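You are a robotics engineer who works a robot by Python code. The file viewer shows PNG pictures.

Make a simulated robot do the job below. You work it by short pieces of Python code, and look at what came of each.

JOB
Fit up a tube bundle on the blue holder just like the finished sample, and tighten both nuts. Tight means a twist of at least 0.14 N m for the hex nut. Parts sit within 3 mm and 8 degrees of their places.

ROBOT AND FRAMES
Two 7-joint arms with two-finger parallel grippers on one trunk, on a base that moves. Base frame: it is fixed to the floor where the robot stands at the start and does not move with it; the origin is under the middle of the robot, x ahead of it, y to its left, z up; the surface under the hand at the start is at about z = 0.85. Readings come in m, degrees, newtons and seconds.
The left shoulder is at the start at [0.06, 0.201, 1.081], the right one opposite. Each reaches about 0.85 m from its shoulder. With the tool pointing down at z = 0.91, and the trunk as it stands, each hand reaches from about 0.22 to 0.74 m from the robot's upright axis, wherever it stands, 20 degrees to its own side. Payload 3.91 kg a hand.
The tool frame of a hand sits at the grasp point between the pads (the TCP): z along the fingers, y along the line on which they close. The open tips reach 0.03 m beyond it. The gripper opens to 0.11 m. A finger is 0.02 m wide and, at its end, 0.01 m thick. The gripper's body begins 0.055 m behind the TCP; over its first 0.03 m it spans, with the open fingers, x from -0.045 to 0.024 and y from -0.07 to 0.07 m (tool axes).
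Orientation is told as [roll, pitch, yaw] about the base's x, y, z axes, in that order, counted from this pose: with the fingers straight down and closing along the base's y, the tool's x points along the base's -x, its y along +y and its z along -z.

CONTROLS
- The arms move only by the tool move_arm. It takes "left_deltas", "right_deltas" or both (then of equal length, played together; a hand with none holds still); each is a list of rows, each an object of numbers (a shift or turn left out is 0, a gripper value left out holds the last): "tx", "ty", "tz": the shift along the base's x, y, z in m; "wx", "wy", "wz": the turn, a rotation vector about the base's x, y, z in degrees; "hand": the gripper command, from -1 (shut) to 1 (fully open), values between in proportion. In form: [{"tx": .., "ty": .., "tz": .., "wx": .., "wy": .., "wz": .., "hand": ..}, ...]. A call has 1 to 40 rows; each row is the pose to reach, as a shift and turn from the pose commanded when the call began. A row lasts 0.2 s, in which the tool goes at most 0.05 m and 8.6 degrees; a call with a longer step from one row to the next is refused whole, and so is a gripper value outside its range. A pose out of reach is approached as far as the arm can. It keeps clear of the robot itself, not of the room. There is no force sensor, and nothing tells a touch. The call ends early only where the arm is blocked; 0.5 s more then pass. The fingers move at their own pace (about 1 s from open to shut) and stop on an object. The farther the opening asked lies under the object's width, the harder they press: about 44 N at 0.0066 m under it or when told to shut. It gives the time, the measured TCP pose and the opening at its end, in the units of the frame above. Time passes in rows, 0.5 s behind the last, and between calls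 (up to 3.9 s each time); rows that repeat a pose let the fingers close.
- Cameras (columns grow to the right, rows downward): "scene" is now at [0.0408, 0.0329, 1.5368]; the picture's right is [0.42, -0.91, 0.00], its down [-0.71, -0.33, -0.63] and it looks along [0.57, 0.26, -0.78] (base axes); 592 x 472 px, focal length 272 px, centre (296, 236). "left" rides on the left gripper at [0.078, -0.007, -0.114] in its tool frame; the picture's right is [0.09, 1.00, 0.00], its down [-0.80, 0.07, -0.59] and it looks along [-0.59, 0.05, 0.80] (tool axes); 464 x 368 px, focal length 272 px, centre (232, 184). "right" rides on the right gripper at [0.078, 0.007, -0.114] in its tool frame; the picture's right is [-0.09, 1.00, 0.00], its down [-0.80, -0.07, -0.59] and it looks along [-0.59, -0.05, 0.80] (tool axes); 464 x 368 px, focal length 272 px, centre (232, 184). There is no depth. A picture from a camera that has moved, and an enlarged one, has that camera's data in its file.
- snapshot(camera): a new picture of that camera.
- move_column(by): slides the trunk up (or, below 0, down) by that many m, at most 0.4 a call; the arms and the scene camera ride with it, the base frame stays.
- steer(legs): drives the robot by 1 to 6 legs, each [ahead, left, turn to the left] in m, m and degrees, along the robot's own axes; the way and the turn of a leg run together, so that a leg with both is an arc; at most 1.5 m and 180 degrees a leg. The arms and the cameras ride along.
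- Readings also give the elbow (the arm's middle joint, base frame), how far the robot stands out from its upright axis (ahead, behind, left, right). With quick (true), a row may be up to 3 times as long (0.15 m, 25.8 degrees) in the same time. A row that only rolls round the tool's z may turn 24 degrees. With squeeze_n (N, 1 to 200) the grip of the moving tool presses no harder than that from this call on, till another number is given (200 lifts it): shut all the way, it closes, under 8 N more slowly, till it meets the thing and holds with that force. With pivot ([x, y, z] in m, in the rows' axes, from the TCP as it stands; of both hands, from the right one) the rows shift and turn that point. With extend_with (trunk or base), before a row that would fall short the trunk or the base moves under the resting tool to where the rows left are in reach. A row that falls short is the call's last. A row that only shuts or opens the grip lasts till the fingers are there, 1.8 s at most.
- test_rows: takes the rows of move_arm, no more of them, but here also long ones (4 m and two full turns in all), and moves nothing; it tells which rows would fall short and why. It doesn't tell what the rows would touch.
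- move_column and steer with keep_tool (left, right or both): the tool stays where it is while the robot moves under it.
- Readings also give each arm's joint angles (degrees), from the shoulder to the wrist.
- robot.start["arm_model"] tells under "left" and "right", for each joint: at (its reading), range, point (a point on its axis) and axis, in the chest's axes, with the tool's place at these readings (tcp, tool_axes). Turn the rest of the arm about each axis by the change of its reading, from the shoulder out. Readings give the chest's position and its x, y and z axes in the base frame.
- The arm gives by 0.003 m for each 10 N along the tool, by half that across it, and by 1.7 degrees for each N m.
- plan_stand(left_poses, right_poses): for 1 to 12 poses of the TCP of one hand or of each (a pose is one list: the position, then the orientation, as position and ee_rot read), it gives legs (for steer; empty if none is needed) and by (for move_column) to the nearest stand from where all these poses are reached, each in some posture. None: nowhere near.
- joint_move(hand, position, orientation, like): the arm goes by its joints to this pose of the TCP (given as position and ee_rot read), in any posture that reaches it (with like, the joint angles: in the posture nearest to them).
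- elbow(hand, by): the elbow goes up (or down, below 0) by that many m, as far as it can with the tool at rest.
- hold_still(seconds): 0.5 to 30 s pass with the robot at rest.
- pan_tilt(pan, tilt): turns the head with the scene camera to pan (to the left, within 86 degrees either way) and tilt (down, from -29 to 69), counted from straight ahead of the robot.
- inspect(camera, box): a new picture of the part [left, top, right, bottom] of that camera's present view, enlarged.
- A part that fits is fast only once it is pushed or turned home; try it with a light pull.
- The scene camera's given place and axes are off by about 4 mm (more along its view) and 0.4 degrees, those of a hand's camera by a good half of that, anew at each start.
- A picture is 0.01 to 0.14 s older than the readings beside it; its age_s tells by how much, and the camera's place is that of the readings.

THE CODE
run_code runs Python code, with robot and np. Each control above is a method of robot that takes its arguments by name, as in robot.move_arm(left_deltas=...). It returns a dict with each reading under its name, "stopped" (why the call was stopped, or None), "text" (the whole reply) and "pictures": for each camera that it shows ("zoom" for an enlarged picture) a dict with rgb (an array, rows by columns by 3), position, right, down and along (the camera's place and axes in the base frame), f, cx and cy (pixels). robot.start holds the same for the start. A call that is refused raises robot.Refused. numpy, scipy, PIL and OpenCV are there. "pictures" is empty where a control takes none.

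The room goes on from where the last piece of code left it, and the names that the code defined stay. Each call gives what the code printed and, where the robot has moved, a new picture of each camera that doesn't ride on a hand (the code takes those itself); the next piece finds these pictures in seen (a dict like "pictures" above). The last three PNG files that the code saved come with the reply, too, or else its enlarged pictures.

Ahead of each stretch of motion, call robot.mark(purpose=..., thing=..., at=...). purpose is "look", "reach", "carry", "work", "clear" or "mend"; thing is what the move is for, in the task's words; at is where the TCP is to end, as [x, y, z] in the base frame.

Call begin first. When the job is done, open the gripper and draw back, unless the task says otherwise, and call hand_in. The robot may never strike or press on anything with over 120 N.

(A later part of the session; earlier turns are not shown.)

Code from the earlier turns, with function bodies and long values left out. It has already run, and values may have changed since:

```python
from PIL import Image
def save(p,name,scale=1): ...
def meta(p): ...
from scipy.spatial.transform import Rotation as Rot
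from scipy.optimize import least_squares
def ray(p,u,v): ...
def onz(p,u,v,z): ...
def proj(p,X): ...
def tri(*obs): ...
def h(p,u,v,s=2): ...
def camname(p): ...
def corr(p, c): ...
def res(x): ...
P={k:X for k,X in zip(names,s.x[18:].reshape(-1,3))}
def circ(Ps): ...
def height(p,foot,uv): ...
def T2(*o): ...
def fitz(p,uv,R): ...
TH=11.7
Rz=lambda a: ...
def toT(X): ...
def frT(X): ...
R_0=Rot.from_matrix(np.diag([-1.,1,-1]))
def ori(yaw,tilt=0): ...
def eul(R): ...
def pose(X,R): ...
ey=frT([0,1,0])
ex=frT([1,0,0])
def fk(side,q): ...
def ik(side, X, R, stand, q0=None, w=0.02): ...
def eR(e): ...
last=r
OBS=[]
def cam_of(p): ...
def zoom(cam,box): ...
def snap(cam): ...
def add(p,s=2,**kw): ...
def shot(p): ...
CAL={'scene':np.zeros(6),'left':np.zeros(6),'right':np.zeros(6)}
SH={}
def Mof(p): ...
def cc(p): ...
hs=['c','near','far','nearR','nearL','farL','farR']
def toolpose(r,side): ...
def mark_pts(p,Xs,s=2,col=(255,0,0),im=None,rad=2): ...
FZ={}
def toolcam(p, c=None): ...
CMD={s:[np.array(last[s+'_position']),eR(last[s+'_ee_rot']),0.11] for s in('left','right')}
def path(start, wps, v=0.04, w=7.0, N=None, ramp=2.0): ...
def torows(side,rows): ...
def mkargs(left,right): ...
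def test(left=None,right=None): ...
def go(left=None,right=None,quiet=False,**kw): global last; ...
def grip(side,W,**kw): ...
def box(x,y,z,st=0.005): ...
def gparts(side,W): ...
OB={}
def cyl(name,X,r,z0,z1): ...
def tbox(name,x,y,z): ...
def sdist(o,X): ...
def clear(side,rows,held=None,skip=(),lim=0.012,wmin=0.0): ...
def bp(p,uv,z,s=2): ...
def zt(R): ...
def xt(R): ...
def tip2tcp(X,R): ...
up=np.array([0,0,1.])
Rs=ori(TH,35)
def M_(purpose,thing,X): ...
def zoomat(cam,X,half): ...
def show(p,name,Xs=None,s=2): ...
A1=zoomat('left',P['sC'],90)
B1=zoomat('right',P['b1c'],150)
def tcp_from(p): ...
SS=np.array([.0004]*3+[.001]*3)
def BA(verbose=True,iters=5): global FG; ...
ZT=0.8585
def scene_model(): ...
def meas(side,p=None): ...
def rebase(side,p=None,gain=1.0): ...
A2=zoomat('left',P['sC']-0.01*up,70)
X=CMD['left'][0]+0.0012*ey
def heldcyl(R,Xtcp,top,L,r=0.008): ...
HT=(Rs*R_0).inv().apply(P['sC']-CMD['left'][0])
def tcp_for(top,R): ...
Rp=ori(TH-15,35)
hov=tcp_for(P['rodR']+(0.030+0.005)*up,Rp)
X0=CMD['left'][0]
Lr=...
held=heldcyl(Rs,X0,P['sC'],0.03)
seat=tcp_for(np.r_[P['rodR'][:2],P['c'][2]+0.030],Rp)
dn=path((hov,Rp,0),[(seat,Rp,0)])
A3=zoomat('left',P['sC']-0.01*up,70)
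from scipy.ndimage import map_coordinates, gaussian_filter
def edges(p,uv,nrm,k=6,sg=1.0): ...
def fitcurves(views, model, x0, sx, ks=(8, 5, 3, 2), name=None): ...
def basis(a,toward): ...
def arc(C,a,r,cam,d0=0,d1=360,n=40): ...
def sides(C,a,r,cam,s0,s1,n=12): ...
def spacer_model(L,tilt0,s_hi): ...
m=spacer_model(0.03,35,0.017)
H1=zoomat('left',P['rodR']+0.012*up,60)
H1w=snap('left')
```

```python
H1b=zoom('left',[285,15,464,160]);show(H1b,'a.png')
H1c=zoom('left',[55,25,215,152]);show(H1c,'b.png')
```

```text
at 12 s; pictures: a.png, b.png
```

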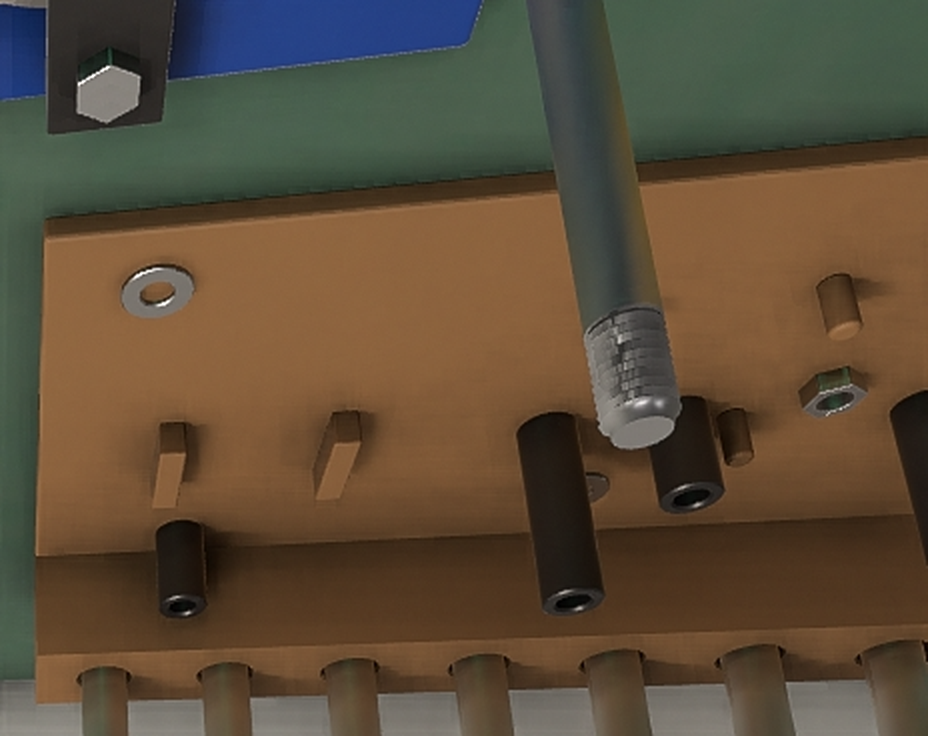

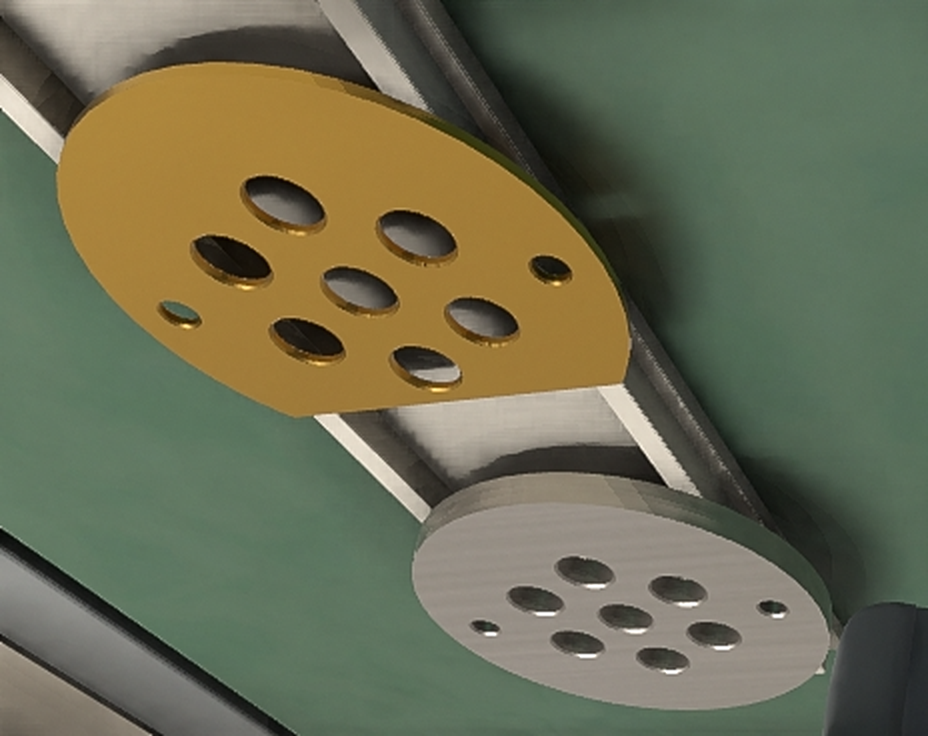

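```python
add(H1,rodR=(474.5,235.5))
add(H1b,rodL=(643.5,432),hexfar=(108.5,94),w1=(157.5,292.5),sD=(182,606),lB=(574,600),sB=(693,497),n1=(835.5,400),p1=(846,330))
add(H1c,b2c=(359.5,291),b2L=(550.5,270.5),b2R=(179.5,315),tsc=(626,618),tsL=(773,609),tsR=(485,628.5))
SS[:3]=0.0006
sh=BA()
for k in sh: print(k[0],(SH[k]*1000).round(2))
for k in ('sC','sD','b1c','c','rodL','rodR','w1','t0','tsc','tsL','tsR','lA'): print(k,P[k],toT(P[k])[:2])
def intool(p,X):
    T,R=meas(p['cam'],p);return (R*R_0).inv().apply(np.array(X)-T)
print('sC in tool at A2',intool(A2,P['sC']),'rod in tool',intool(H1,P['rodR']))
def depth(p,X): c=cc(p);return np.dot(X-c['position'],c['along'])
print('OD from A1',132*depth(A1,P['sC'])/FZ['left',2]['f'],'A2',87*depth(A2,P['sC'])/A2['f'],'rod',(526-431)/2*depth(H1,P['rodR']-0.008*up)/H1['f'])
```

```text
rms 0.44 worst [('hexnear', 'scene', array([ 0.7, -2. ])), ('n2', 'right', array([ 0.2, -1.7])), ('hexnear', 'right', array([-0.1, -1.4]))] finger 0.8 [ 9.63 29.4   0.7   0.07]
scene [-3.17  1.04  9.78 -4.28 -0.92 -1.65] +- [0.67 0.76 0.71 1.05 0.98 0.91]
left [ 0.14  0.31 -3.17 -2.47  2.06  1.85] +- [0.17 0.38 0.46 1.02 0.9  0.69]
right [-0.2  -1.86 -2.27 -3.93 -0.23  1.81] +- [0.2  0.38 0.46 1.12 1.01 0.75]
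left [ 0.07 -0.84  0.07  0.51  0.45  0.27]
left [ 0.07  0.16 -0.24 -0.41 -0.31 -0.57]
left [-0.08  0.13  0.43 -0.3   0.21  1.33]
left [ 0.36 -0.86 -0.36  0.35  0.1   0.01]
left [-0.57 -0.43  0.11  0.31 -0.19  0.01]
right [-0.21  0.37 -0.   -1.11  0.05 -0.1 ]
right [ 0.53  0.84 -0.81 -0.19  0.07  0.61]
right [-0.3   0.04 -0.28 -0.03 -0.17 -0.05]
scene [-0.2   0.19  0.06  0.09  0.27 -0.24]
scene [-0.06 -0.1   0.19 -0.3   0.02  0.27]
scene [ 0.08 -0.03 -0.03 -0.06 -0.34 -0.13]
sC [0.628  0.4281 0.8881] [0.7017 0.2919]
sD [0.671  0.4227 0.8881] [0.7427 0.2778]
b1c [0.4242 0.0817 0.8727] [ 0.4319 -0.0061]
c [0.3954 0.33   0.8762] [0.4541 0.2429]
rodL [0.3855 0.379  1.0267] [0.4543 0.2929]
rodR [0.4056 0.281  1.0267] [0.4541 0.193 ]
w1 [0.5558 0.3817 0.8598] [0.6216 0.261 ]
t0 [0.6596 0.6519 1.0083] [0.7781 0.5046]
tsc [0.7041 0.147  0.8801] [0.7193 0.0012]
tsL [0.6927 0.1959 0.8805] [0.7181 0.0514]
tsR [0.7146 0.0985 0.8808] [ 0.7197 -0.0484]
lA [0.5863 0.6117 0.9172] [0.6982 0.4801]
sC in tool at A2 [-0.0062  0.0013  0.0213] rod in tool [0.0137 0.0012 0.0501]
OD from A1 0.01575269786070875 A2 0.015693797679204292 rod 0.007972944308900975
at 12 s; pictures: none, as the robot has not moved
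```

```python
def lat(p,u,v,Xt):
    # tool y of a point seen at (u,v)/2 near tool point Xt
    c=toolcam(p);o,d=ray(c,u/2,v/2);t=np.dot(Xt-o,c['along'])/np.dot(d,c['along']);return o+t*d
upt=(Rs*R_0).inv().apply(up)
HT=np.array([-0.0062,0,0.0213]);HB=HT-0.03*upt
print(lat(H1,453.5,298,HB),lat(H1,438,636,HT))
HB[1]=lat(H1,453.5,298,HB)[1]
def delta_to(p,Xw,Ht):
    T,R=meas(p['cam'],p);return np.array(Xw)-(T+(R*R_0).apply(Ht))
d=delta_to(H1,P['rodR'],HB);print(d)
X0=CMD['left'][0];dxy=np.r_[d[:2],0]
seat=X0+dxy+up*(d[2]-(P['rodR'][2]-P['c'][2])+0.0005)
Lr=path(CMD['left'],[(X0+dxy-0.001*up,Rp,0,0.0,0.002),(X0+dxy-0.014*up,Rp,0,0,0.006),(seat+0.012*up,Rp,0,0,0.03),(seat,Rp,0,0,0.008)],ramp=1)
print(len(Lr))
go(Lr);rebase('left')
H2=zoomat('left',np.r_[P['rodR'][:2],P['c'][2]+0.02],70);show(H2,'a.png',[np.r_[P['rodR'][:2],P['c'][2]]])
```

```text
[ 0.0102 -0.0002  0.0453] [-0.007   0.0001  0.0207]
[ 0.0003  0.0014 -0.005 ]
10
left t 14.4 pos [0.3868, 0.2837, 0.9202] err mm [-1.1  1.2 -0.4] deg [-0.33  0.02 -0.23] grip 0.0148 q [4.7, 40.4, 37.6, 142.5, -119.2, 53.2, 121.9]
left settled err [-0.8  0.1 -0.1] deg [-0.27  0.05 -0.27] total [-1.8 -2.4  2.2]
at 14 s; pictures: scene, a.png
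```

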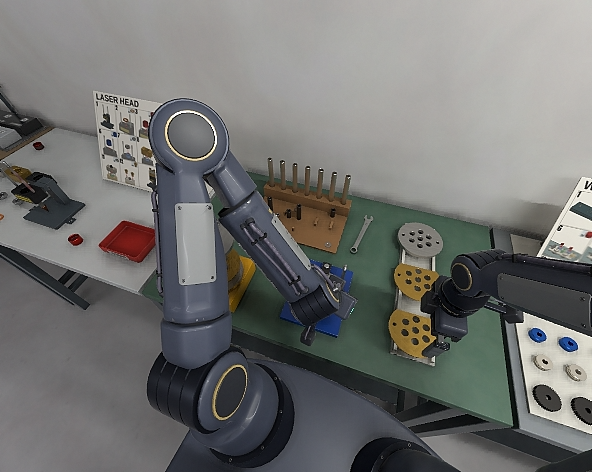

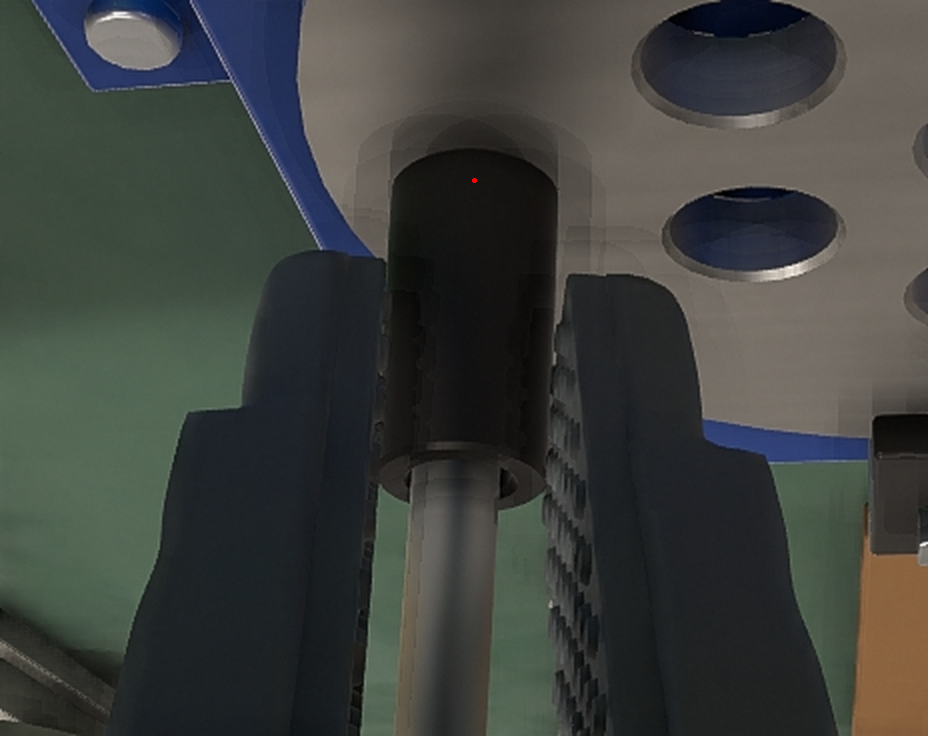

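```python
add(H2,nearR=(738,62),farR=(753,234))
del OB['sC'];cyl('s1R',P['rodR'],0.008,P['c'][2],P['c'][2]+0.03)
X0=CMD['left'][0]
gD=tip2tcp(P['sD']+[0,0,-0.011],Rs);preD=gD-0.02*zt(Rs)+0.012*up
op=[(X0,Rp,0.027),(X0,Rp,0.027)]
L1_=path((X0,Rp,0.027),[(X0+0.17*up-0.006*ex,Rp,0.027,0.04,0.035),(tip2tcp(frT([0.66,0.27,1.02]),Rs),ori(TH-3,35),0.027,0.08),(preD,Rs,0.027)])
clear('left',op+L1_)
k=5
M_('clear','short spacer',L1_[k][0])
```

```text
left 18 rows; near: {('fingers', 'rodR'): (np.float64(8.8), 1), ('fingers', 's1R'): (np.float64(5.0), 1), ('body', 'rodR'): (np.float64(9.4), 1)}
at 14 s; pictures: none, as the robot has not moved
```

```python
La=op+path((X0,Rp,0.027),[(X0+0.155*up-0.004*ex,Rp,0.027)])
M_('clear','short spacer',La[-1][0]);go(La)
Lb=path(CMD['left'],[(tip2tcp(frT([0.64,0.265,1.045]),Rs),ori(TH-4,35),0.027,0.09),(preD,Rs,0.027)])
clear('left',Lb)
M_('reach','short spacer',gD);go(Lb);rebase('left')
A4=zoomat('left',P['sD']-0.01*up,75);show(A4,'a.png',[P['sD']])
Z=zoom('scene',[268,248,372,331]);save(Z,'b.png',1)
```

```text
left t 16.8 pos [0.3842, 0.2841, 1.075] err mm [ 1.1  2.3 -0.5] deg [-0.32  0.22  0.37] grip 0.027 q [9.0, 3.8, 51.5, 132.2, -58.1, 41.7, 70.8]
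left 11 rows; near: {}
left t 19.3 pos [0.6437, 0.4185, 0.9282] err mm [ 0.8  1.7 -1.9] deg [ 0.12  0.23 -0.19] grip 0.027 q [14.4, 48.8, 27.5, 92.3, -91.6, 38.1, 73.4]
left settled err [ 0.6  2.3 -0.5] deg [ 0.18  0.06 -0.18] total [-1.3 -0.1  1.7]
at 19 s; pictures: scene, a.png, b.png
```

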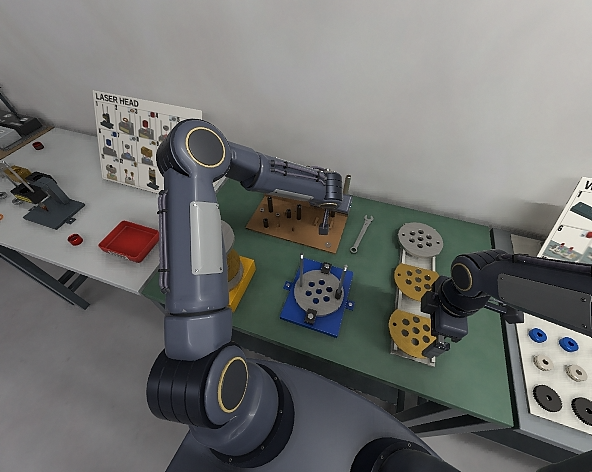

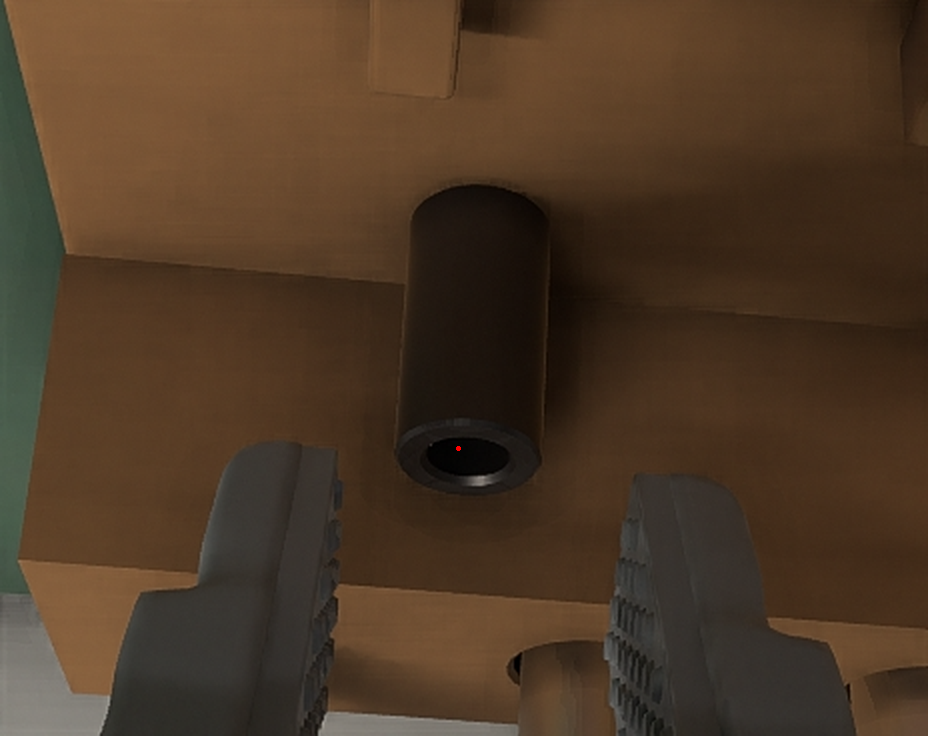

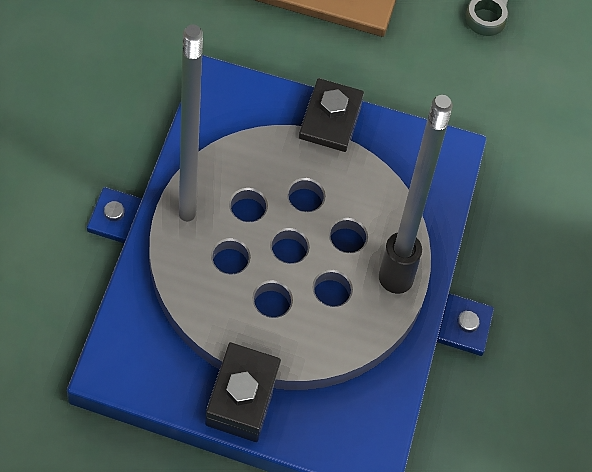

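```python
def fix(p,s=2,keep=True,**kw):
    # refine this shot's camera place from known points
    new=[(k,p,u/s,v/s) for k,(u,v) in kw.items()]
    if keep: OBS.extend(new)
    obs=[o for o in OBS if shot(o[1])==shot(p) and o[0] in P]+([] if keep else new)
    side=p['cam'];m0=np.zeros(6)
    if side!='scene':
        X,R=tcp_from(p);e=np.array(last[side+'_position'])-X
        if np.linalg.norm(e)<0.004: m0[:3]=Mof(p).T@e*0.4
    def f(z):
        c=m0+z*SS
        return np.r_[np.concatenate([(proj(corr(q,CAL[side]+c),P[k])-[u,v])/np.hypot(0.5,q['f']*0.00012/np.linalg.norm(P[k]-q['position'])) for k,q,u,v in obs]),z]
    r=least_squares(f,np.zeros(6));SH[shot(p)]=m0+r.x*SS
    print('fix',(SH[shot(p)]*1000).round(2),'res',np.abs(r.fun[:-6]).max().round(1))
fix(A4,sD=(468.5,458));rebase('left',A4)
Lr=path(CMD['left'],[(gD,Rs,0.027)],v=0.015)
clear('left',Lr)
go(Lr+[(gD,Rs,0.0),(gD,Rs,0.0)])
A5=zoomat('left',P['sD']-0.01*up,70);show(A5,'a.png',[P['sD']])
```

```text
fix [-0.89 -0.93  0.1   0.22 -0.33 -0.06] res 0.3
left settled err [ 0.1 -1.  -0.9] deg [ 0.17  0.07 -0.19] total [-1.2 -1.1  0.8]
left 4 rows; near: {('fingers', 'block'): (np.float64(4.6), 4), ('fingers', 'sD'): (np.float64(5.0), 3)}
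left t 21.4 pos [0.6542, 0.4172, 0.901] err mm [ 0.1 -2.  -0.7] deg [ 0.12  0.23 -0.19] grip 0.0149 q [13.7, 52.9, 25.6, 89.6, -94.6, 36.8, 75.5]
at 21 s; pictures: scene, a.png
```

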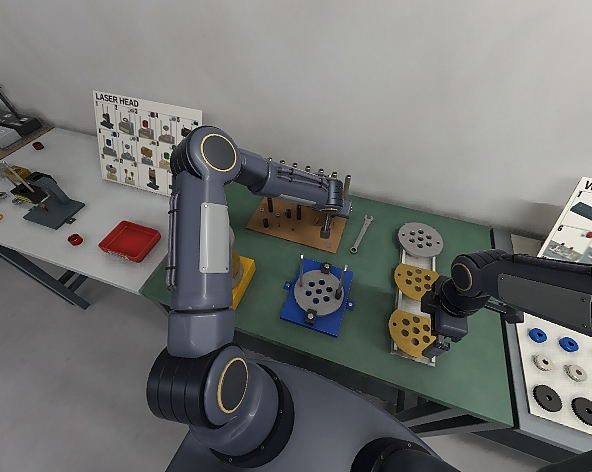

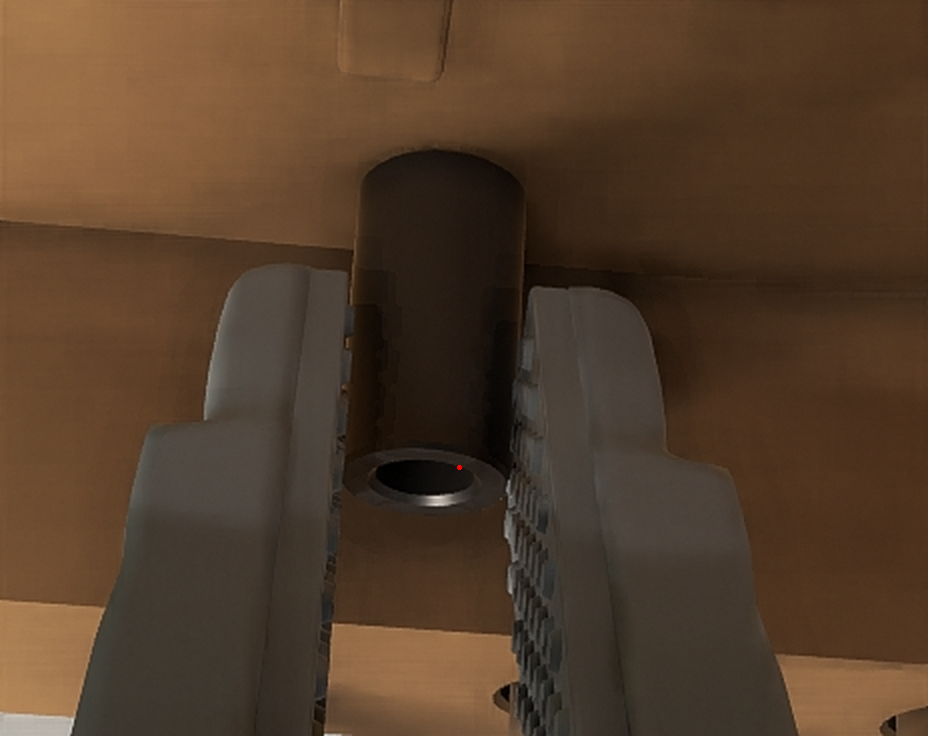

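```python
P['k1'],P['k2']=bp(A4,[(370,93),(455,97)],ZT+0.012)
print(bp(A1,[(279,301),(335,303)],ZT+0.012),P['k1'],P['k2'])
X5,_=tcp_from(A5);print('cam-derived err',(X5-CMD['left'][0])*1000)
fix(A5,keep=False,k1=(339,73),k2=(444,80));print('fixed err',(meas('left',A5)[0]-CMD['left'][0])*1000)
rebase('left',A5)
HT=intool(A5,P['sD']);print(HT)
HT=lat(A5,425,481,HT);HB=HT-0.03*upt;print(HT,lat(A5,442,188,HB),HB)
HB[1]=lat(A5,442,188,HB)[1]
del OB['sD']
Rp=ori(TH-15,35)
def tcp_at(Xw,Ht,R): return np.array(Xw)-(R*R_0).apply(Ht)
hov=tcp_at(P['rodL']+0.005*up,HB,Rp)
X0=CMD['left'][0]
Lr=path(CMD['left'],[(X0+0.045*up-0.008*ex,Rs,0,0.02,0.025),(X0+0.17*up-0.06*ex,ori(TH-4,35),0,0.08),(hov+0.02*up+0.02*ex,Rp,0,0.03),(hov,Rp,0,0,0.015)])
held=heldcyl(Rs,X0,X0+(Rs*R_0).apply(HT),0.03)
clear('left',Lr,held,wmin=0.016)
seat=hov-0.1555*up
clear('left',Lr+path((hov,Rp,0),[(seat,Rp,0)]),None,wmin=0.016,lim=0.025)
```

```text
[array([0.6414, 0.4041, 0.8705]), array([0.6391, 0.4118, 0.8705])] [0.6403 0.4041 0.8705] [0.6383 0.4116 0.8705]
cam-derived err [ 1.86   -2.6514  1.1376]
fix [ 0.6  -0.97 -0.33  0.04  0.05 -0.02] res 0.6
fixed err [ 1.1022 -2.2723  0.2971]
left settled err [ 1.1 -2.3  0.3] deg [ 0.15  0.19 -0.21] total [-0.1 -3.4  1.1]
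[-0.0057  0.0025  0.0209]
[-0.006  -0.      0.0208] [0.0114 0.0001 0.0455] [ 0.0112 -0.      0.0454]
left 15 rows; near: {('fingers', 'block'): (np.float64(4.5), 1), ('held', 'table'): (np.float64(6.7), 1), ('held', 'tray'): (np.float64(2.7), 1), ('held', 'block'): (np.float64(5.2), 1), ('held', 'rodL'): (np.float64(6.1), 15)}
left 21 rows; near: {('fingers', 'table'): (np.float64(20.0), 1), ('fingers', 'tray'): (np.float64(16.0), 1), ('fingers', 'block'): (np.float64(4.5), 1), ('fingers', 't5'): (np.float64(16.2), 1), ('fingers', 't6'): (np.float64(15.8), 1), ('fingers', 'blkR'): (np.float64(20.5), 1), ('fingers', 'rodL'): (np.float64(3.9), 17), ('body', 'rodL'): (np.float64(7.8), 20), ('fingers', 'sheet0'): (np.float64(13.0), 21), ('fingers', 'holder'): (np.float64(22.5), 21)}
at 21 s; pictures: none, as the robot has not moved
```

```python
hov=tcp_at(P['rodL']+0.006*up,HB,Rp)+np.array([0.8,-0.7,-0.8])*0.001
Lr=path(CMD['left'],[(X0+0.045*up-0.008*ex,Rs,0,0.02,0.025),(X0+0.175*up-0.06*ex,ori(TH-4,35),0,0.08),(hov+0.025*up,Rp,0,0.025),(hov,Rp,0,0,0.012)])
M_('carry','short spacer',seat)
go(Lr)
def pair(ims,name,H=552):
    ims=[im if isinstance(im,Image.Image) else Image.fromarray(im['rgb'].astype(np.uint8)) for im in ims]
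    Image.fromarray(np.hstack([np.array(m.resize((int(m.width*H/m.height),H),Image.LANCZOS)) for m in ims])).save(name)
H3=zoomat('left',P['rodL']+0.012*up,50);H3b=zoomat('left',P['rodR']+0.0*up,70)
show(H3,'a.png',[P['rodL']]);show(H3b,'b.png',[P['rodR'],P['b2c'],P['b2L'],P['tsc'],P['tsL']])
```

```text
left t 24.9 pos [0.3665, 0.3793, 1.0764] err mm [-3.   0.1  0.9] deg [-0.07  0.2   0.14] grip 0.0149 q [25.1, -16.3, 38.1, 137.5, -22.0, 25.8, 16.7]
at 25 s; pictures: scene, a.png, b.png
```

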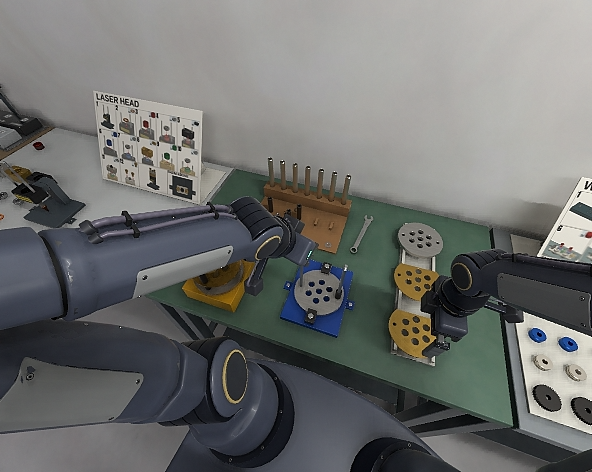

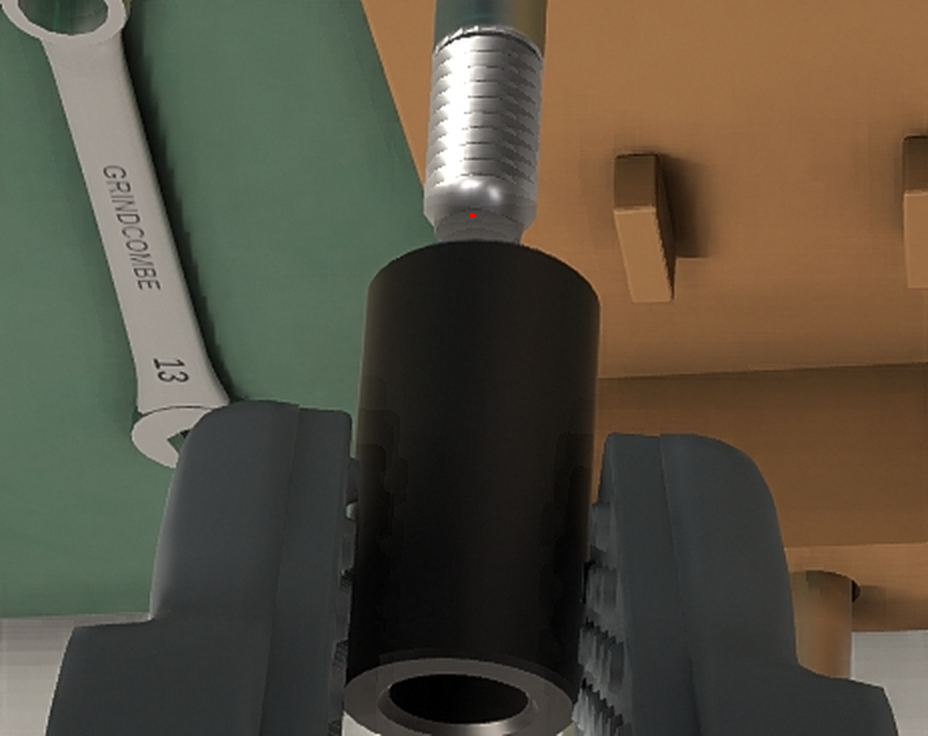

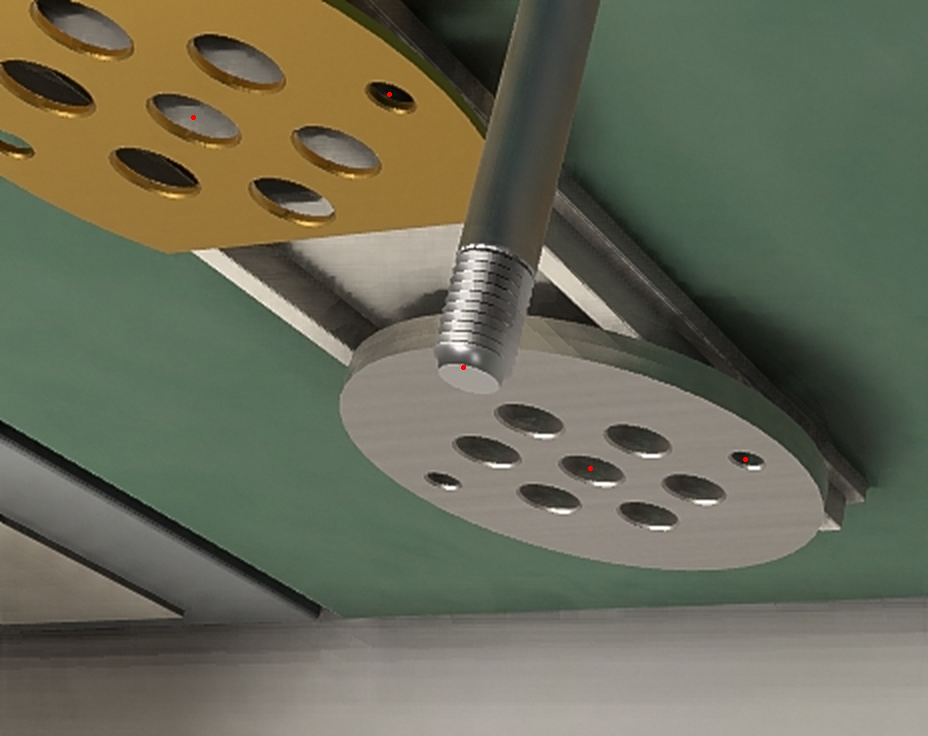

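```python
OBS.append(('rodL',H3,478.5/2,231/2))
fix(H3b,rodR=(470,378),b2c=(193.5,120.5),b2L=(390.5,97),tsc=(591,470.5),tsL=(747,461),tsR=(443,481))
rebase('left',H3)
print(lat(H3,484,298,HB),HB)
d=delta_to(H3,P['rodL'],HB);print(d*1000,toT(d)*1000)
print(last['left_elbow'],toT(last['left_elbow']))
Zs=zoomat('scene',P['rodL']+0.01*up,49);T,R=meas('left',H3)
show(Zs,'a.png',[P['rodL'],P['rodR'],T+(R*R_0).apply(HB)],s=1)
```

```text
fix [-0.54 -1.19 -0.5  -1.59  0.89 -0.24] res 1.5
left settled err [-1.7  1.2  0.7] deg [0.   0.03 0.01] total [-1.7 -2.2  1.8]
[0.0112 0.0002 0.0454] [0.0112 0.0001 0.0454]
[ 0.8743 -0.5152 -5.9161] [ 0.7516 -0.6818 -5.9161]
[-0.0135, 0.4422, 1.4002] [0.0765 0.4357 1.4002]
at 25 s; pictures: a.png
```

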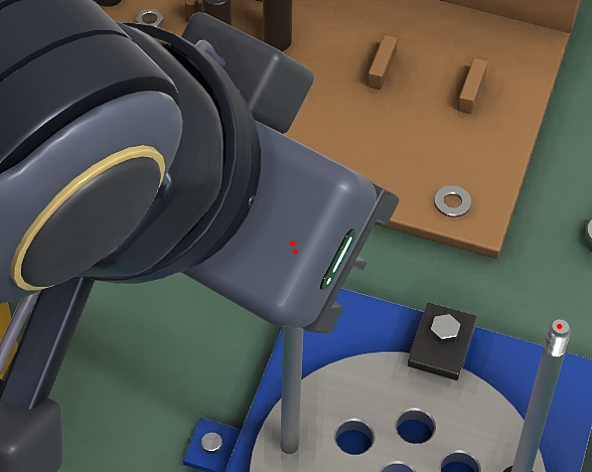

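```python
X0=CMD['left'][0];dxy=np.r_[d[:2],0]
seat=X0+dxy+up*(d[2]-(P['rodL'][2]-P['c'][2])+0.0003)
Lr=path(CMD['left'],[(X0+dxy-0.002*up,Rp,0,0.0,0.002),(X0+dxy-0.014*up,Rp,0,0,0.006),(seat+0.012*up,Rp,0,0,0.028),(seat,Rp,0,0,0.008)],ramp=1)
test(Lr)
stand=(0.039,0.171,5.85,1.0805)
print(ik('left',seat,Rp,stand,last['left_joint angles']))
```

```text
every row is in reach
(array([  25.5992,   25.8197,   31.7557,  149.2242, -137.2427,   36.8353,
        119.3153]), np.float64(0.007497096290226646), np.float64(0.002240938684153053))
at 25 s; pictures: scene
```

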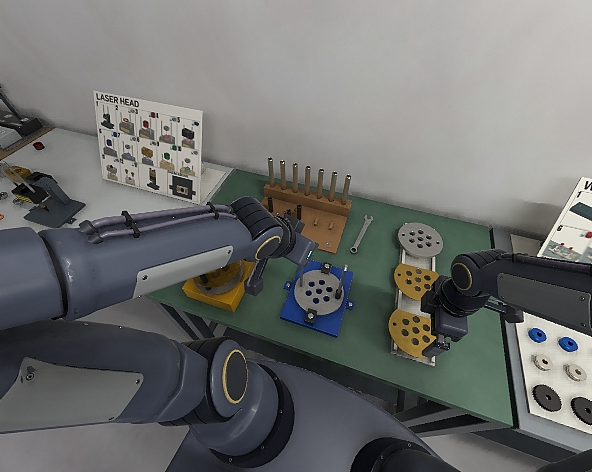

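```python
Lr=path(CMD['left'],[(X0+dxy-0.002*up,Rp,0,0.0,0.002),(X0+dxy-0.014*up,Rp,0,0,0.006),(seat+0.012*up,Rp,0,0,0.014),(seat,Rp,0,0,0.008)],ramp=1)
go(Lr)
H4=zoomat('left',np.r_[P['rodL'][:2],P['c'][2]+0.02],100);show(H4,'a.png',[np.r_[P['rodL'][:2],P['c'][2]]]+[P[k] for k in hs])
```

```text
left t 28.2 pos [0.3677, 0.3816, 0.9208] err mm [-1.   1.7  0.7] deg [-0.14  0.41  0.09] grip 0.0149 q [115.3, -53.0, 106.8, 149.2, -47.9, -40.1, 52.4]
at 28 s; pictures: scene, a.png
```

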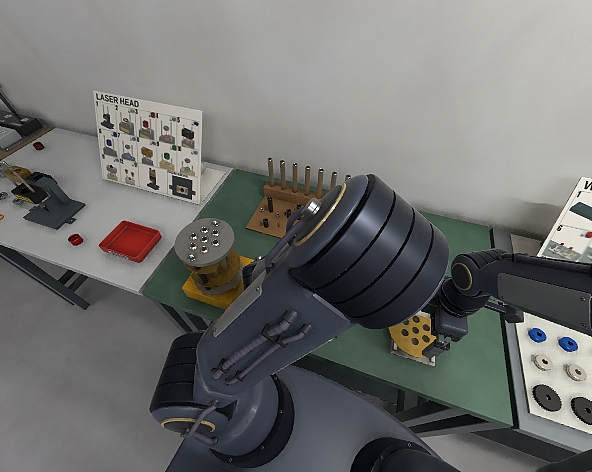

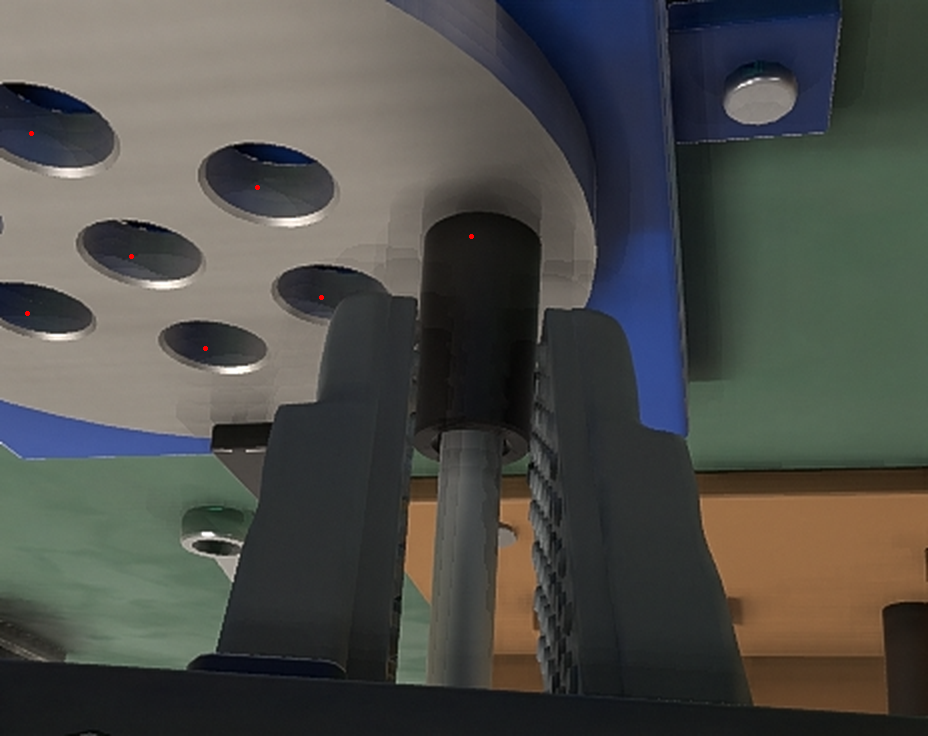

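```python
print(last['text'])
fix(H4,c=(141,254.5),nearL=(269,184.5),far=(213.5,347),scrL=(760,96));rebase('left',H4)
cyl('s1L',P['rodL'],0.008,P['c'][2],P['c'][2]+0.03)
X0=CMD['left'][0]
op=[(X0,Rp,0.027),(X0,Rp,0.027)]
La=op+path((X0,Rp,0.027),[(X0+0.155*up-0.004*ex,Rp,0.027)],v=0.02)
clear('left',La)
test(La)
```

```text
t: 28.2
left_position: [0.3677, 0.3816, 0.9208]
left_ee_rot: [-0.2, -34.6, -3.1]
left_grip_width: 0.0149
left_joint angles: [115.3, -53.0, 106.8, 149.2, -47.9, -40.1, 52.4]
left_elbow: [0.2081, 0.2304, 1.3548]
right_position: [0.4145, 0.0715, 0.9559]
right_ee_rot: [0.1, 0.3, 102.8]
right_grip_width: 0.1099
right_joint angles: [-23.3, 24.3, -8.0, 121.0, -24.3, 43.2, -62.2]
right_elbow: [0.2508, -0.063, 1.3919]
left joints allow a turn about the tool's z of: [250.0, -150.0]
trunk travel left (down, up): [-0.525, 0.065]
robot x, y, heading: [0.0394, 0.1694, 5.7]
stands out: [0.435, 0.287, 0.294, 0.321]
chest position: [0.0384, 0.1717, 1.0809]
chest axes: [[0.9948, 0.1021, -0.001], [-0.1021, 0.9948, 0.0002], [0.0011, -0.0001, 1.0]]
head pan, tilt: [24.7, 51.3]
fix [-1.35  0.4   0.7  -0.3  -0.92  0.95] res 2.9
left settled err [0.5 0.1 1. ] deg [-0.05  0.41  0.08] total [-1.3 -2.1  2.8]
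left 12 rows; near: {('fingers', 'rodL'): (np.float64(8.9), 10), ('fingers', 's1L'): (np.float64(5.4), 1), ('body', 'rodL'): (np.float64(7.3), 1)}
every row is in reach
at 28 s; pictures: scene
```

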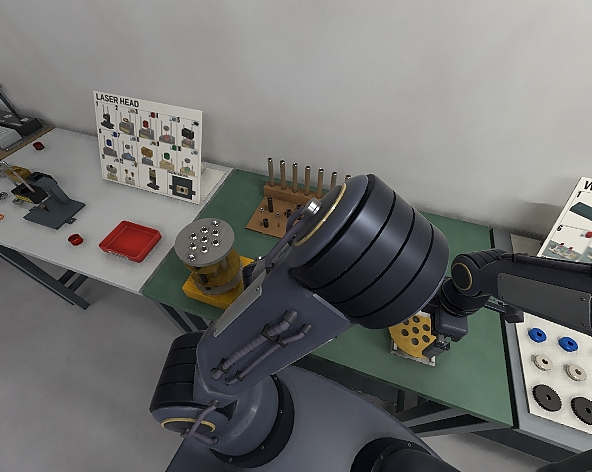

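```python
M_('clear','short spacer',La[-1][0]);go(La);print(last['left_elbow'])
```

```text
left t 31.7 pos [0.3649, 0.3783, 1.0769] err mm [-0.3 -0.8  0.8] deg [ 0.09  0.1  -0.04] grip 0.0265 q [22.3, -16.4, 36.2, 137.6, -23.5, 26.6, 18.4]
[-0.0196, 0.4441, 1.3964]
at 32 s; pictures: scene
```

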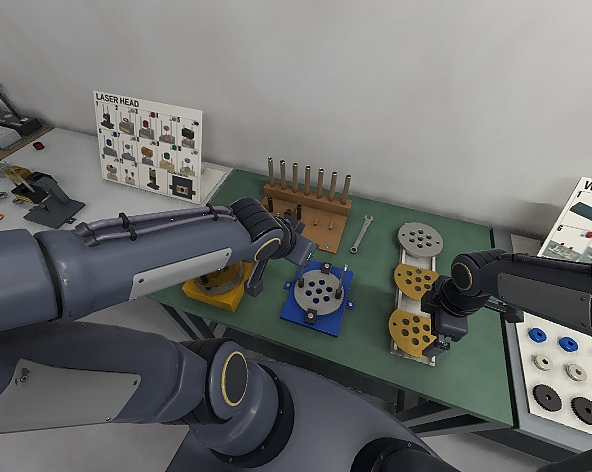

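```python
zb=P['b1c'][2]
v_=P['b1L']-P['b1R'];yb=np.degrees(np.arctan2(v_[1],v_[0]))-90;eb=Rz(yb).apply([1,0,0]);print(yb)
print([round(float(np.dot(x-P['b1c'],eb))*1000,1) for x in bp(B1,[(722,345),(262,195),(347,540),(300,352)],zb)])
Rb=ori(yb+90)
gB1=P['b1c']-0.0108*eb+0.005*xt(Rb);gB1[2]=zb-0.006+0.03
Rv=ori(TH,0)
gLB=P['lB']+(0.03-0.016)*up;preLB=gLB+0.03*up
Lr=path(CMD['left'],[(CMD['left'][0]+0.02*up+0.02*ex,ori(TH-13,31),0.027,0.02),(frT([0.66,0.37,1.085]),ori(TH-2,6),0.027,0.07),(preLB,Rv,0.027)])
Rr=path(CMD['right'],[(gB1+0.012*up,Rb,0.11)],v=0.012)
clear('left',Lr);clear('right',Rr)
M_('reach','first baffle',gB1)
go(Lr,Rr)
B2=snap('right');B2z=zoom('right',[70,70,400,332]);show(B2z,'a.png',[P[k] for k in('b1c','b1L','b1R','b1n','b1f')])
```

```text
12.845597861292191
[-63.1, 40.9, 40.9, 41.0]
left 11 rows; near: {}
right 6 rows; near: {}
left t 34.4 pos [0.6045, 0.5126, 0.9589] err mm [-0.8 -0.9 -2.3] deg [-0.29 -0.06 -0.1 ] grip 0.0265 q [20.2, 50.8, 29.8, 65.0, -44.6, 74.0, 20.4]
right t 34.4 pos [0.4122, 0.0763, 0.909] err mm [-2.6  1.9  0.3] deg [-0.31  0.03 -0.05] grip 0.1099 q [-23.6, 31.8, -11.0, 123.1, -26.2, 33.3, -60.1]
at 34 s; pictures: scene, a.png
```

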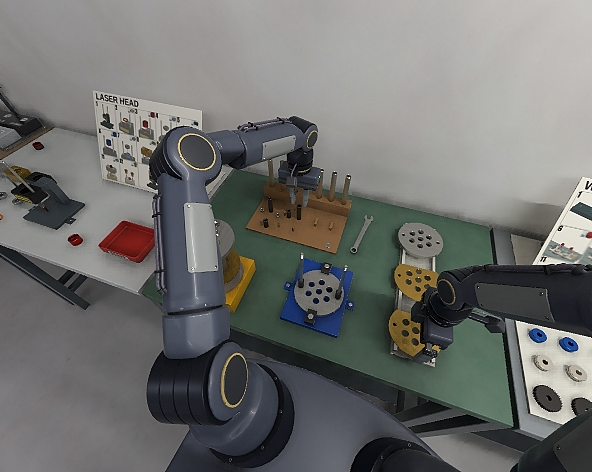

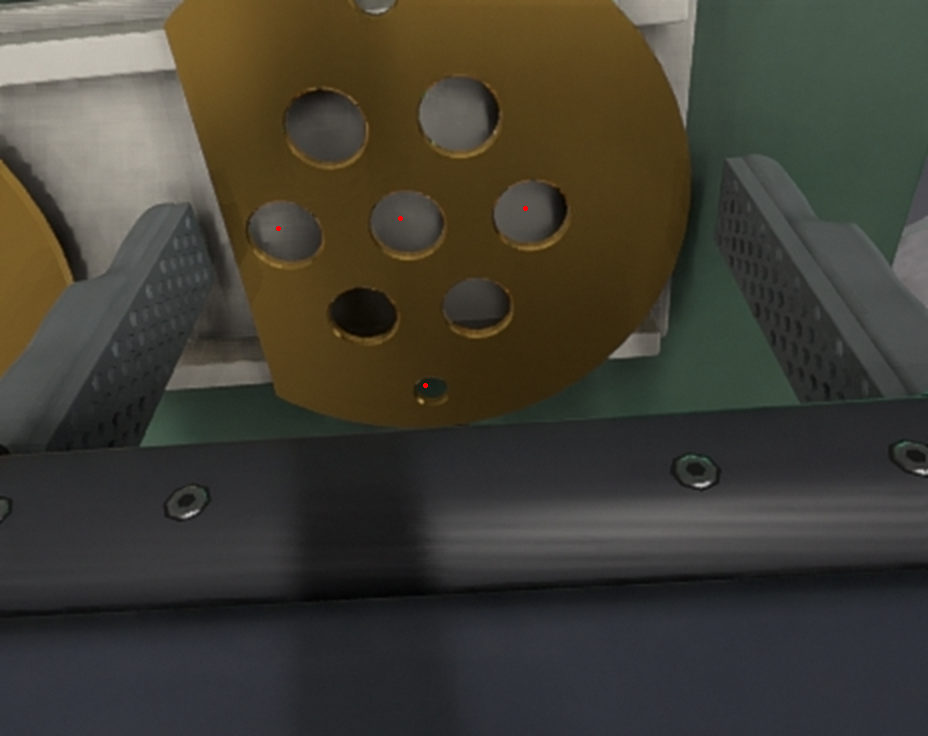

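```python
SS[:3]=0.0009
fix(B2z,b1c=(408,225),b1f=(285.5,234.5),b1n=(531,215),b1L=(431,390.5))
rebase('right',B2z)
print('baffle centre in tool',intool(B2z,P['b1c']))
A6=zoomat('left',P['lB']-0.02*up,110);show(A6,'a.png',[P[k] for k in('lB','sB','p2','p1','n1')])
```

```text
fix [-1.27 -1.18 -0.58  0.21 -0.26 -0.12] res 0.9
right settled err [-1.   1.5  0.2] deg [-0.27  0.   -0.02] total [-1.  -0.1  0.8]
baffle centre in tool [-0.0035 -0.0115  0.0361]
at 34 s; pictures: a.png
```

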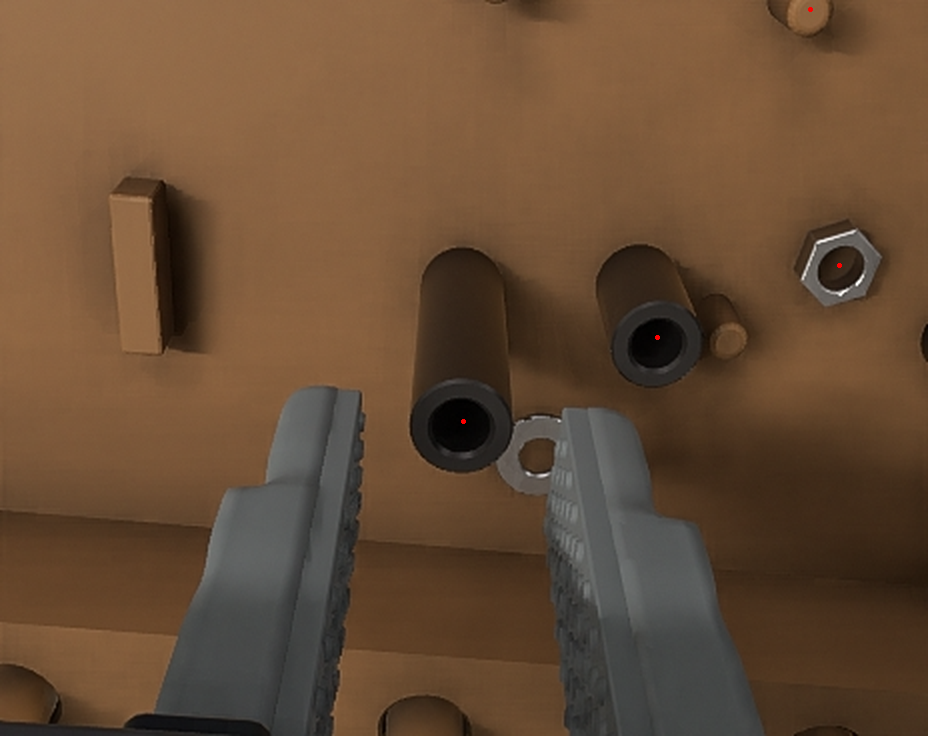

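```python
fix(A6,lB=(461.5,427),sB=(657.5,344.5),n1=(841.5,268),p1=(809,14.5));rebase('left',A6)
gB1=P['b1c']-0.011*eb+0.0055*xt(Rb);gB1[2]=zb-0.0062+0.03
Rr=path(CMD['right'],[(gB1,Rb,0.11)],v=0.006)
go(None,Rr+[(gB1,Rb,0.0)])
B3=zoom('right',[40,20,424,325]);show(B3,'a.png',[P[k] for k in('b1c','b1L','b1R','b1n','b1f')])
```

```text
fix [ 0.31 -0.92  0.56  0.05 -0.35  0.21] res 1.5
left settled err [-0.7 -0.9 -2.2] deg [-0.29  0.04 -0.09] total [-2.  -3.   0.6]
right t 36.8 pos [0.4154, 0.0742, 0.897] err mm [0.7 0.4 0.5] deg [-0.26  0.25  0.05] grip 0.1032 q [-22.4, 33.7, -11.2, 122.9, -26.5, 31.5, -60.5]
at 37 s; pictures: scene, a.png
```

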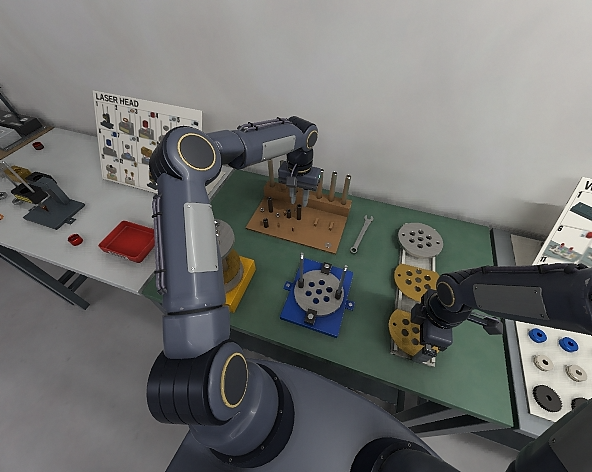

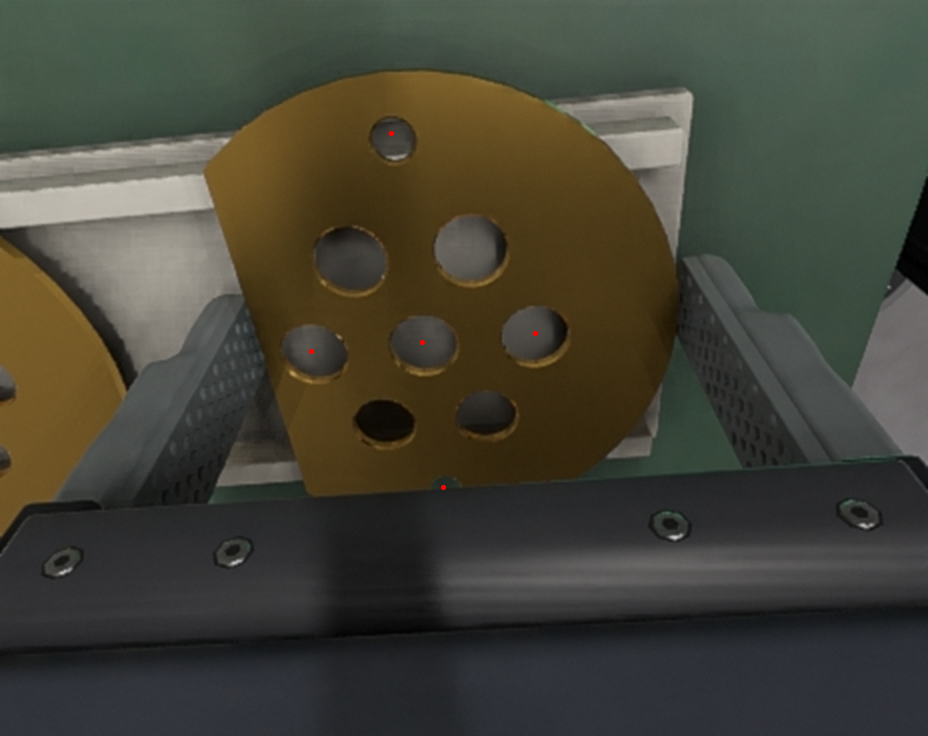

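```python
# plate holes in the plate's own frame: x ahead (to the flat), y to the left
PL={'c':(0,0),'f':(.028,0),'n':(-.028,0),'fL':(.014,.02425),'nL':(-.014,.02425),'fR':(.014,-.02425),'nR':(-.014,-.02425),'L':(0,.05),'R':(0,-.05)}
def fitplate(views,t0,R0_,st=0.003,sr=(2,2,2)):
    # views: list of (camera dict, {hole:(u,v) at 2x})
    def pose_(z): return t0+z[:3]*st,Rot.from_rotvec(np.radians(z[3:]*sr))*R0_
    def f(z):
        t,R=pose_(z)
        return np.r_[np.concatenate([(proj(c,t+R.apply(list(PL[k])+[0]))-np.array(uv)/2)/0.4 for c,o in views for k,uv in o.items()]),z]
    s=least_squares(f,np.zeros(6));print('plate res',np.abs(s.fun[:-6]).max().round(1),'turn',(s.x[3:]*sr).round(2));return pose_(s.x)
Rpl0=(Rb*R_0).inv()*Rz(yb)
tB,RB=fitplate([(toolcam(B3),dict(c=(424,345.5),f=(314.5,353.5),n=(535.5,336),R=(393,140),fR=(350.5,261),nR=(471,250),fL=(383.5,424),nL=(486.5,416)))],np.array([-.0055,-.011,.0238]),Rpl0,sr=(.5,.5,1))
print(tB)
v_=P['rodL']-P['rodR'];yh=np.degrees(np.arctan2(v_[1],v_[0]))-90;Cr=(P['rodL']+P['rodR'])/2;print(yh,Cr)
Rh=ori(yh+90)
hovB=tcp_at(Cr+(0.003+0.006)*up,tB,Rh)
rebase('right',B3,0.5)
X0=CMD['right'][0]
Rr=path(CMD['right'],[(X0+0.04*up,Rb,0,0.02,0.022),(X0+0.19*up+0.07*ey,Rb,0,0.08,0.035),(hovB+0.028*up,Rh,0,0.028,0.035),(hovB,Rh,0,0,0.012)])
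a=np.linspace(0,6.283,60);ring=np.c_[np.minimum(0.063*np.cos(a),0.041),0.063*np.sin(a),np.zeros(60)]
heldB=np.vstack([tB+RB.apply(ring*s_-[0,0,z]) for s_ in(1,.8,.5) for z in(0,0.003)])
clear('right',Rr,heldB,wmin=0.104,lim=0.02)
seatB=hovB-(0.009+P['rodL'][2]-P['c'][2]-0.033)*up
clear('right',Rr+path((hovB,Rh,0),[(seatB,Rh,0)]),None,wmin=0.104,lim=0.02)
test(None,Rr+path((hovB,Rh,0),[(seatB,Rh,0)]))
```

```text
plate res 1.2 turn [ 0.15 -0.06 -0.04]
[-0.0062 -0.0109  0.0248]
11.58630021245817 [0.3955 0.33   1.0267]
right settled err [ 0.1  0.8 -0.3] deg [-0.19  0.26  0.06] total [-1.   0.3  0.7]
right 16 rows; near: {('fingers', 'table'): (np.float64(14.4), 1), ('fingers', 'rack'): (np.float64(8.9), 1), ('held', 'table'): (np.float64(16.5), 1), ('held', 'rack'): (np.float64(11.0), 1), ('held', 'rodL'): (np.float64(5.8), 16), ('held', 'rodR'): (np.float64(5.7), 16)}
right 22 rows; near: {('fingers', 'table'): (np.float64(14.4), 1), ('fingers', 'rack'): (np.float64(8.9), 1), ('body', 'rodL'): (np.float64(7.0), 20), ('body', 'rodR'): (np.float64(16.0), 20), ('fingers', 'clampn'): (np.float64(16.0), 22), ('wrist', 'rodR'): (np.float64(13.2), 22), ('fingers', 'clampf'): (np.float64(17.4), 22), ('wrist', 'rodL'): (np.float64(18.5), 22)}
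every row is in reach
at 37 s; pictures: scene
```

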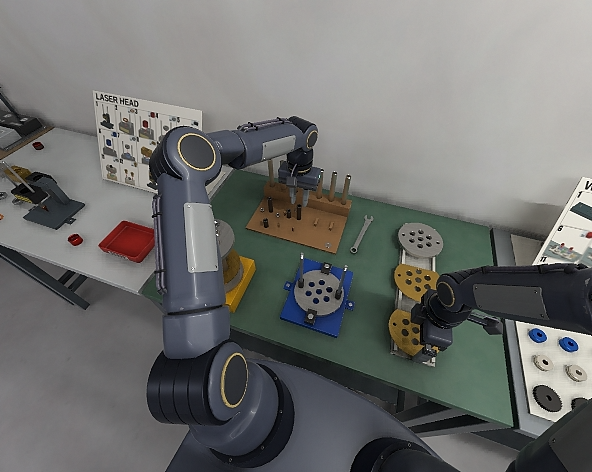

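```python
M_('carry','first baffle',seatB)
go(None,Rr)
B4=zoom('right',[0,0,464,300]);show(B4,'a.png',[P[k] for k in('rodR','rodL','scrR','b2c','b2L','b2R','tsc','tsL','tsR','w1','hexnear')])
S4=zoomat('scene',Cr,55);show(S4,'b.png',[P[k] for k in('rodR','rodL','scrL','hexnear','w1')])
```

```text
right t 40.3 pos [0.3863, 0.3212, 1.062] err mm [ 0.2 -0.5  1.5] deg [0.06 0.22 0.21] grip 0.1032 q [-48.8, 40.6, 2.0, 86.8, -14.8, 69.1, -38.1]
at 40 s; pictures: scene, a.png, b.png
```

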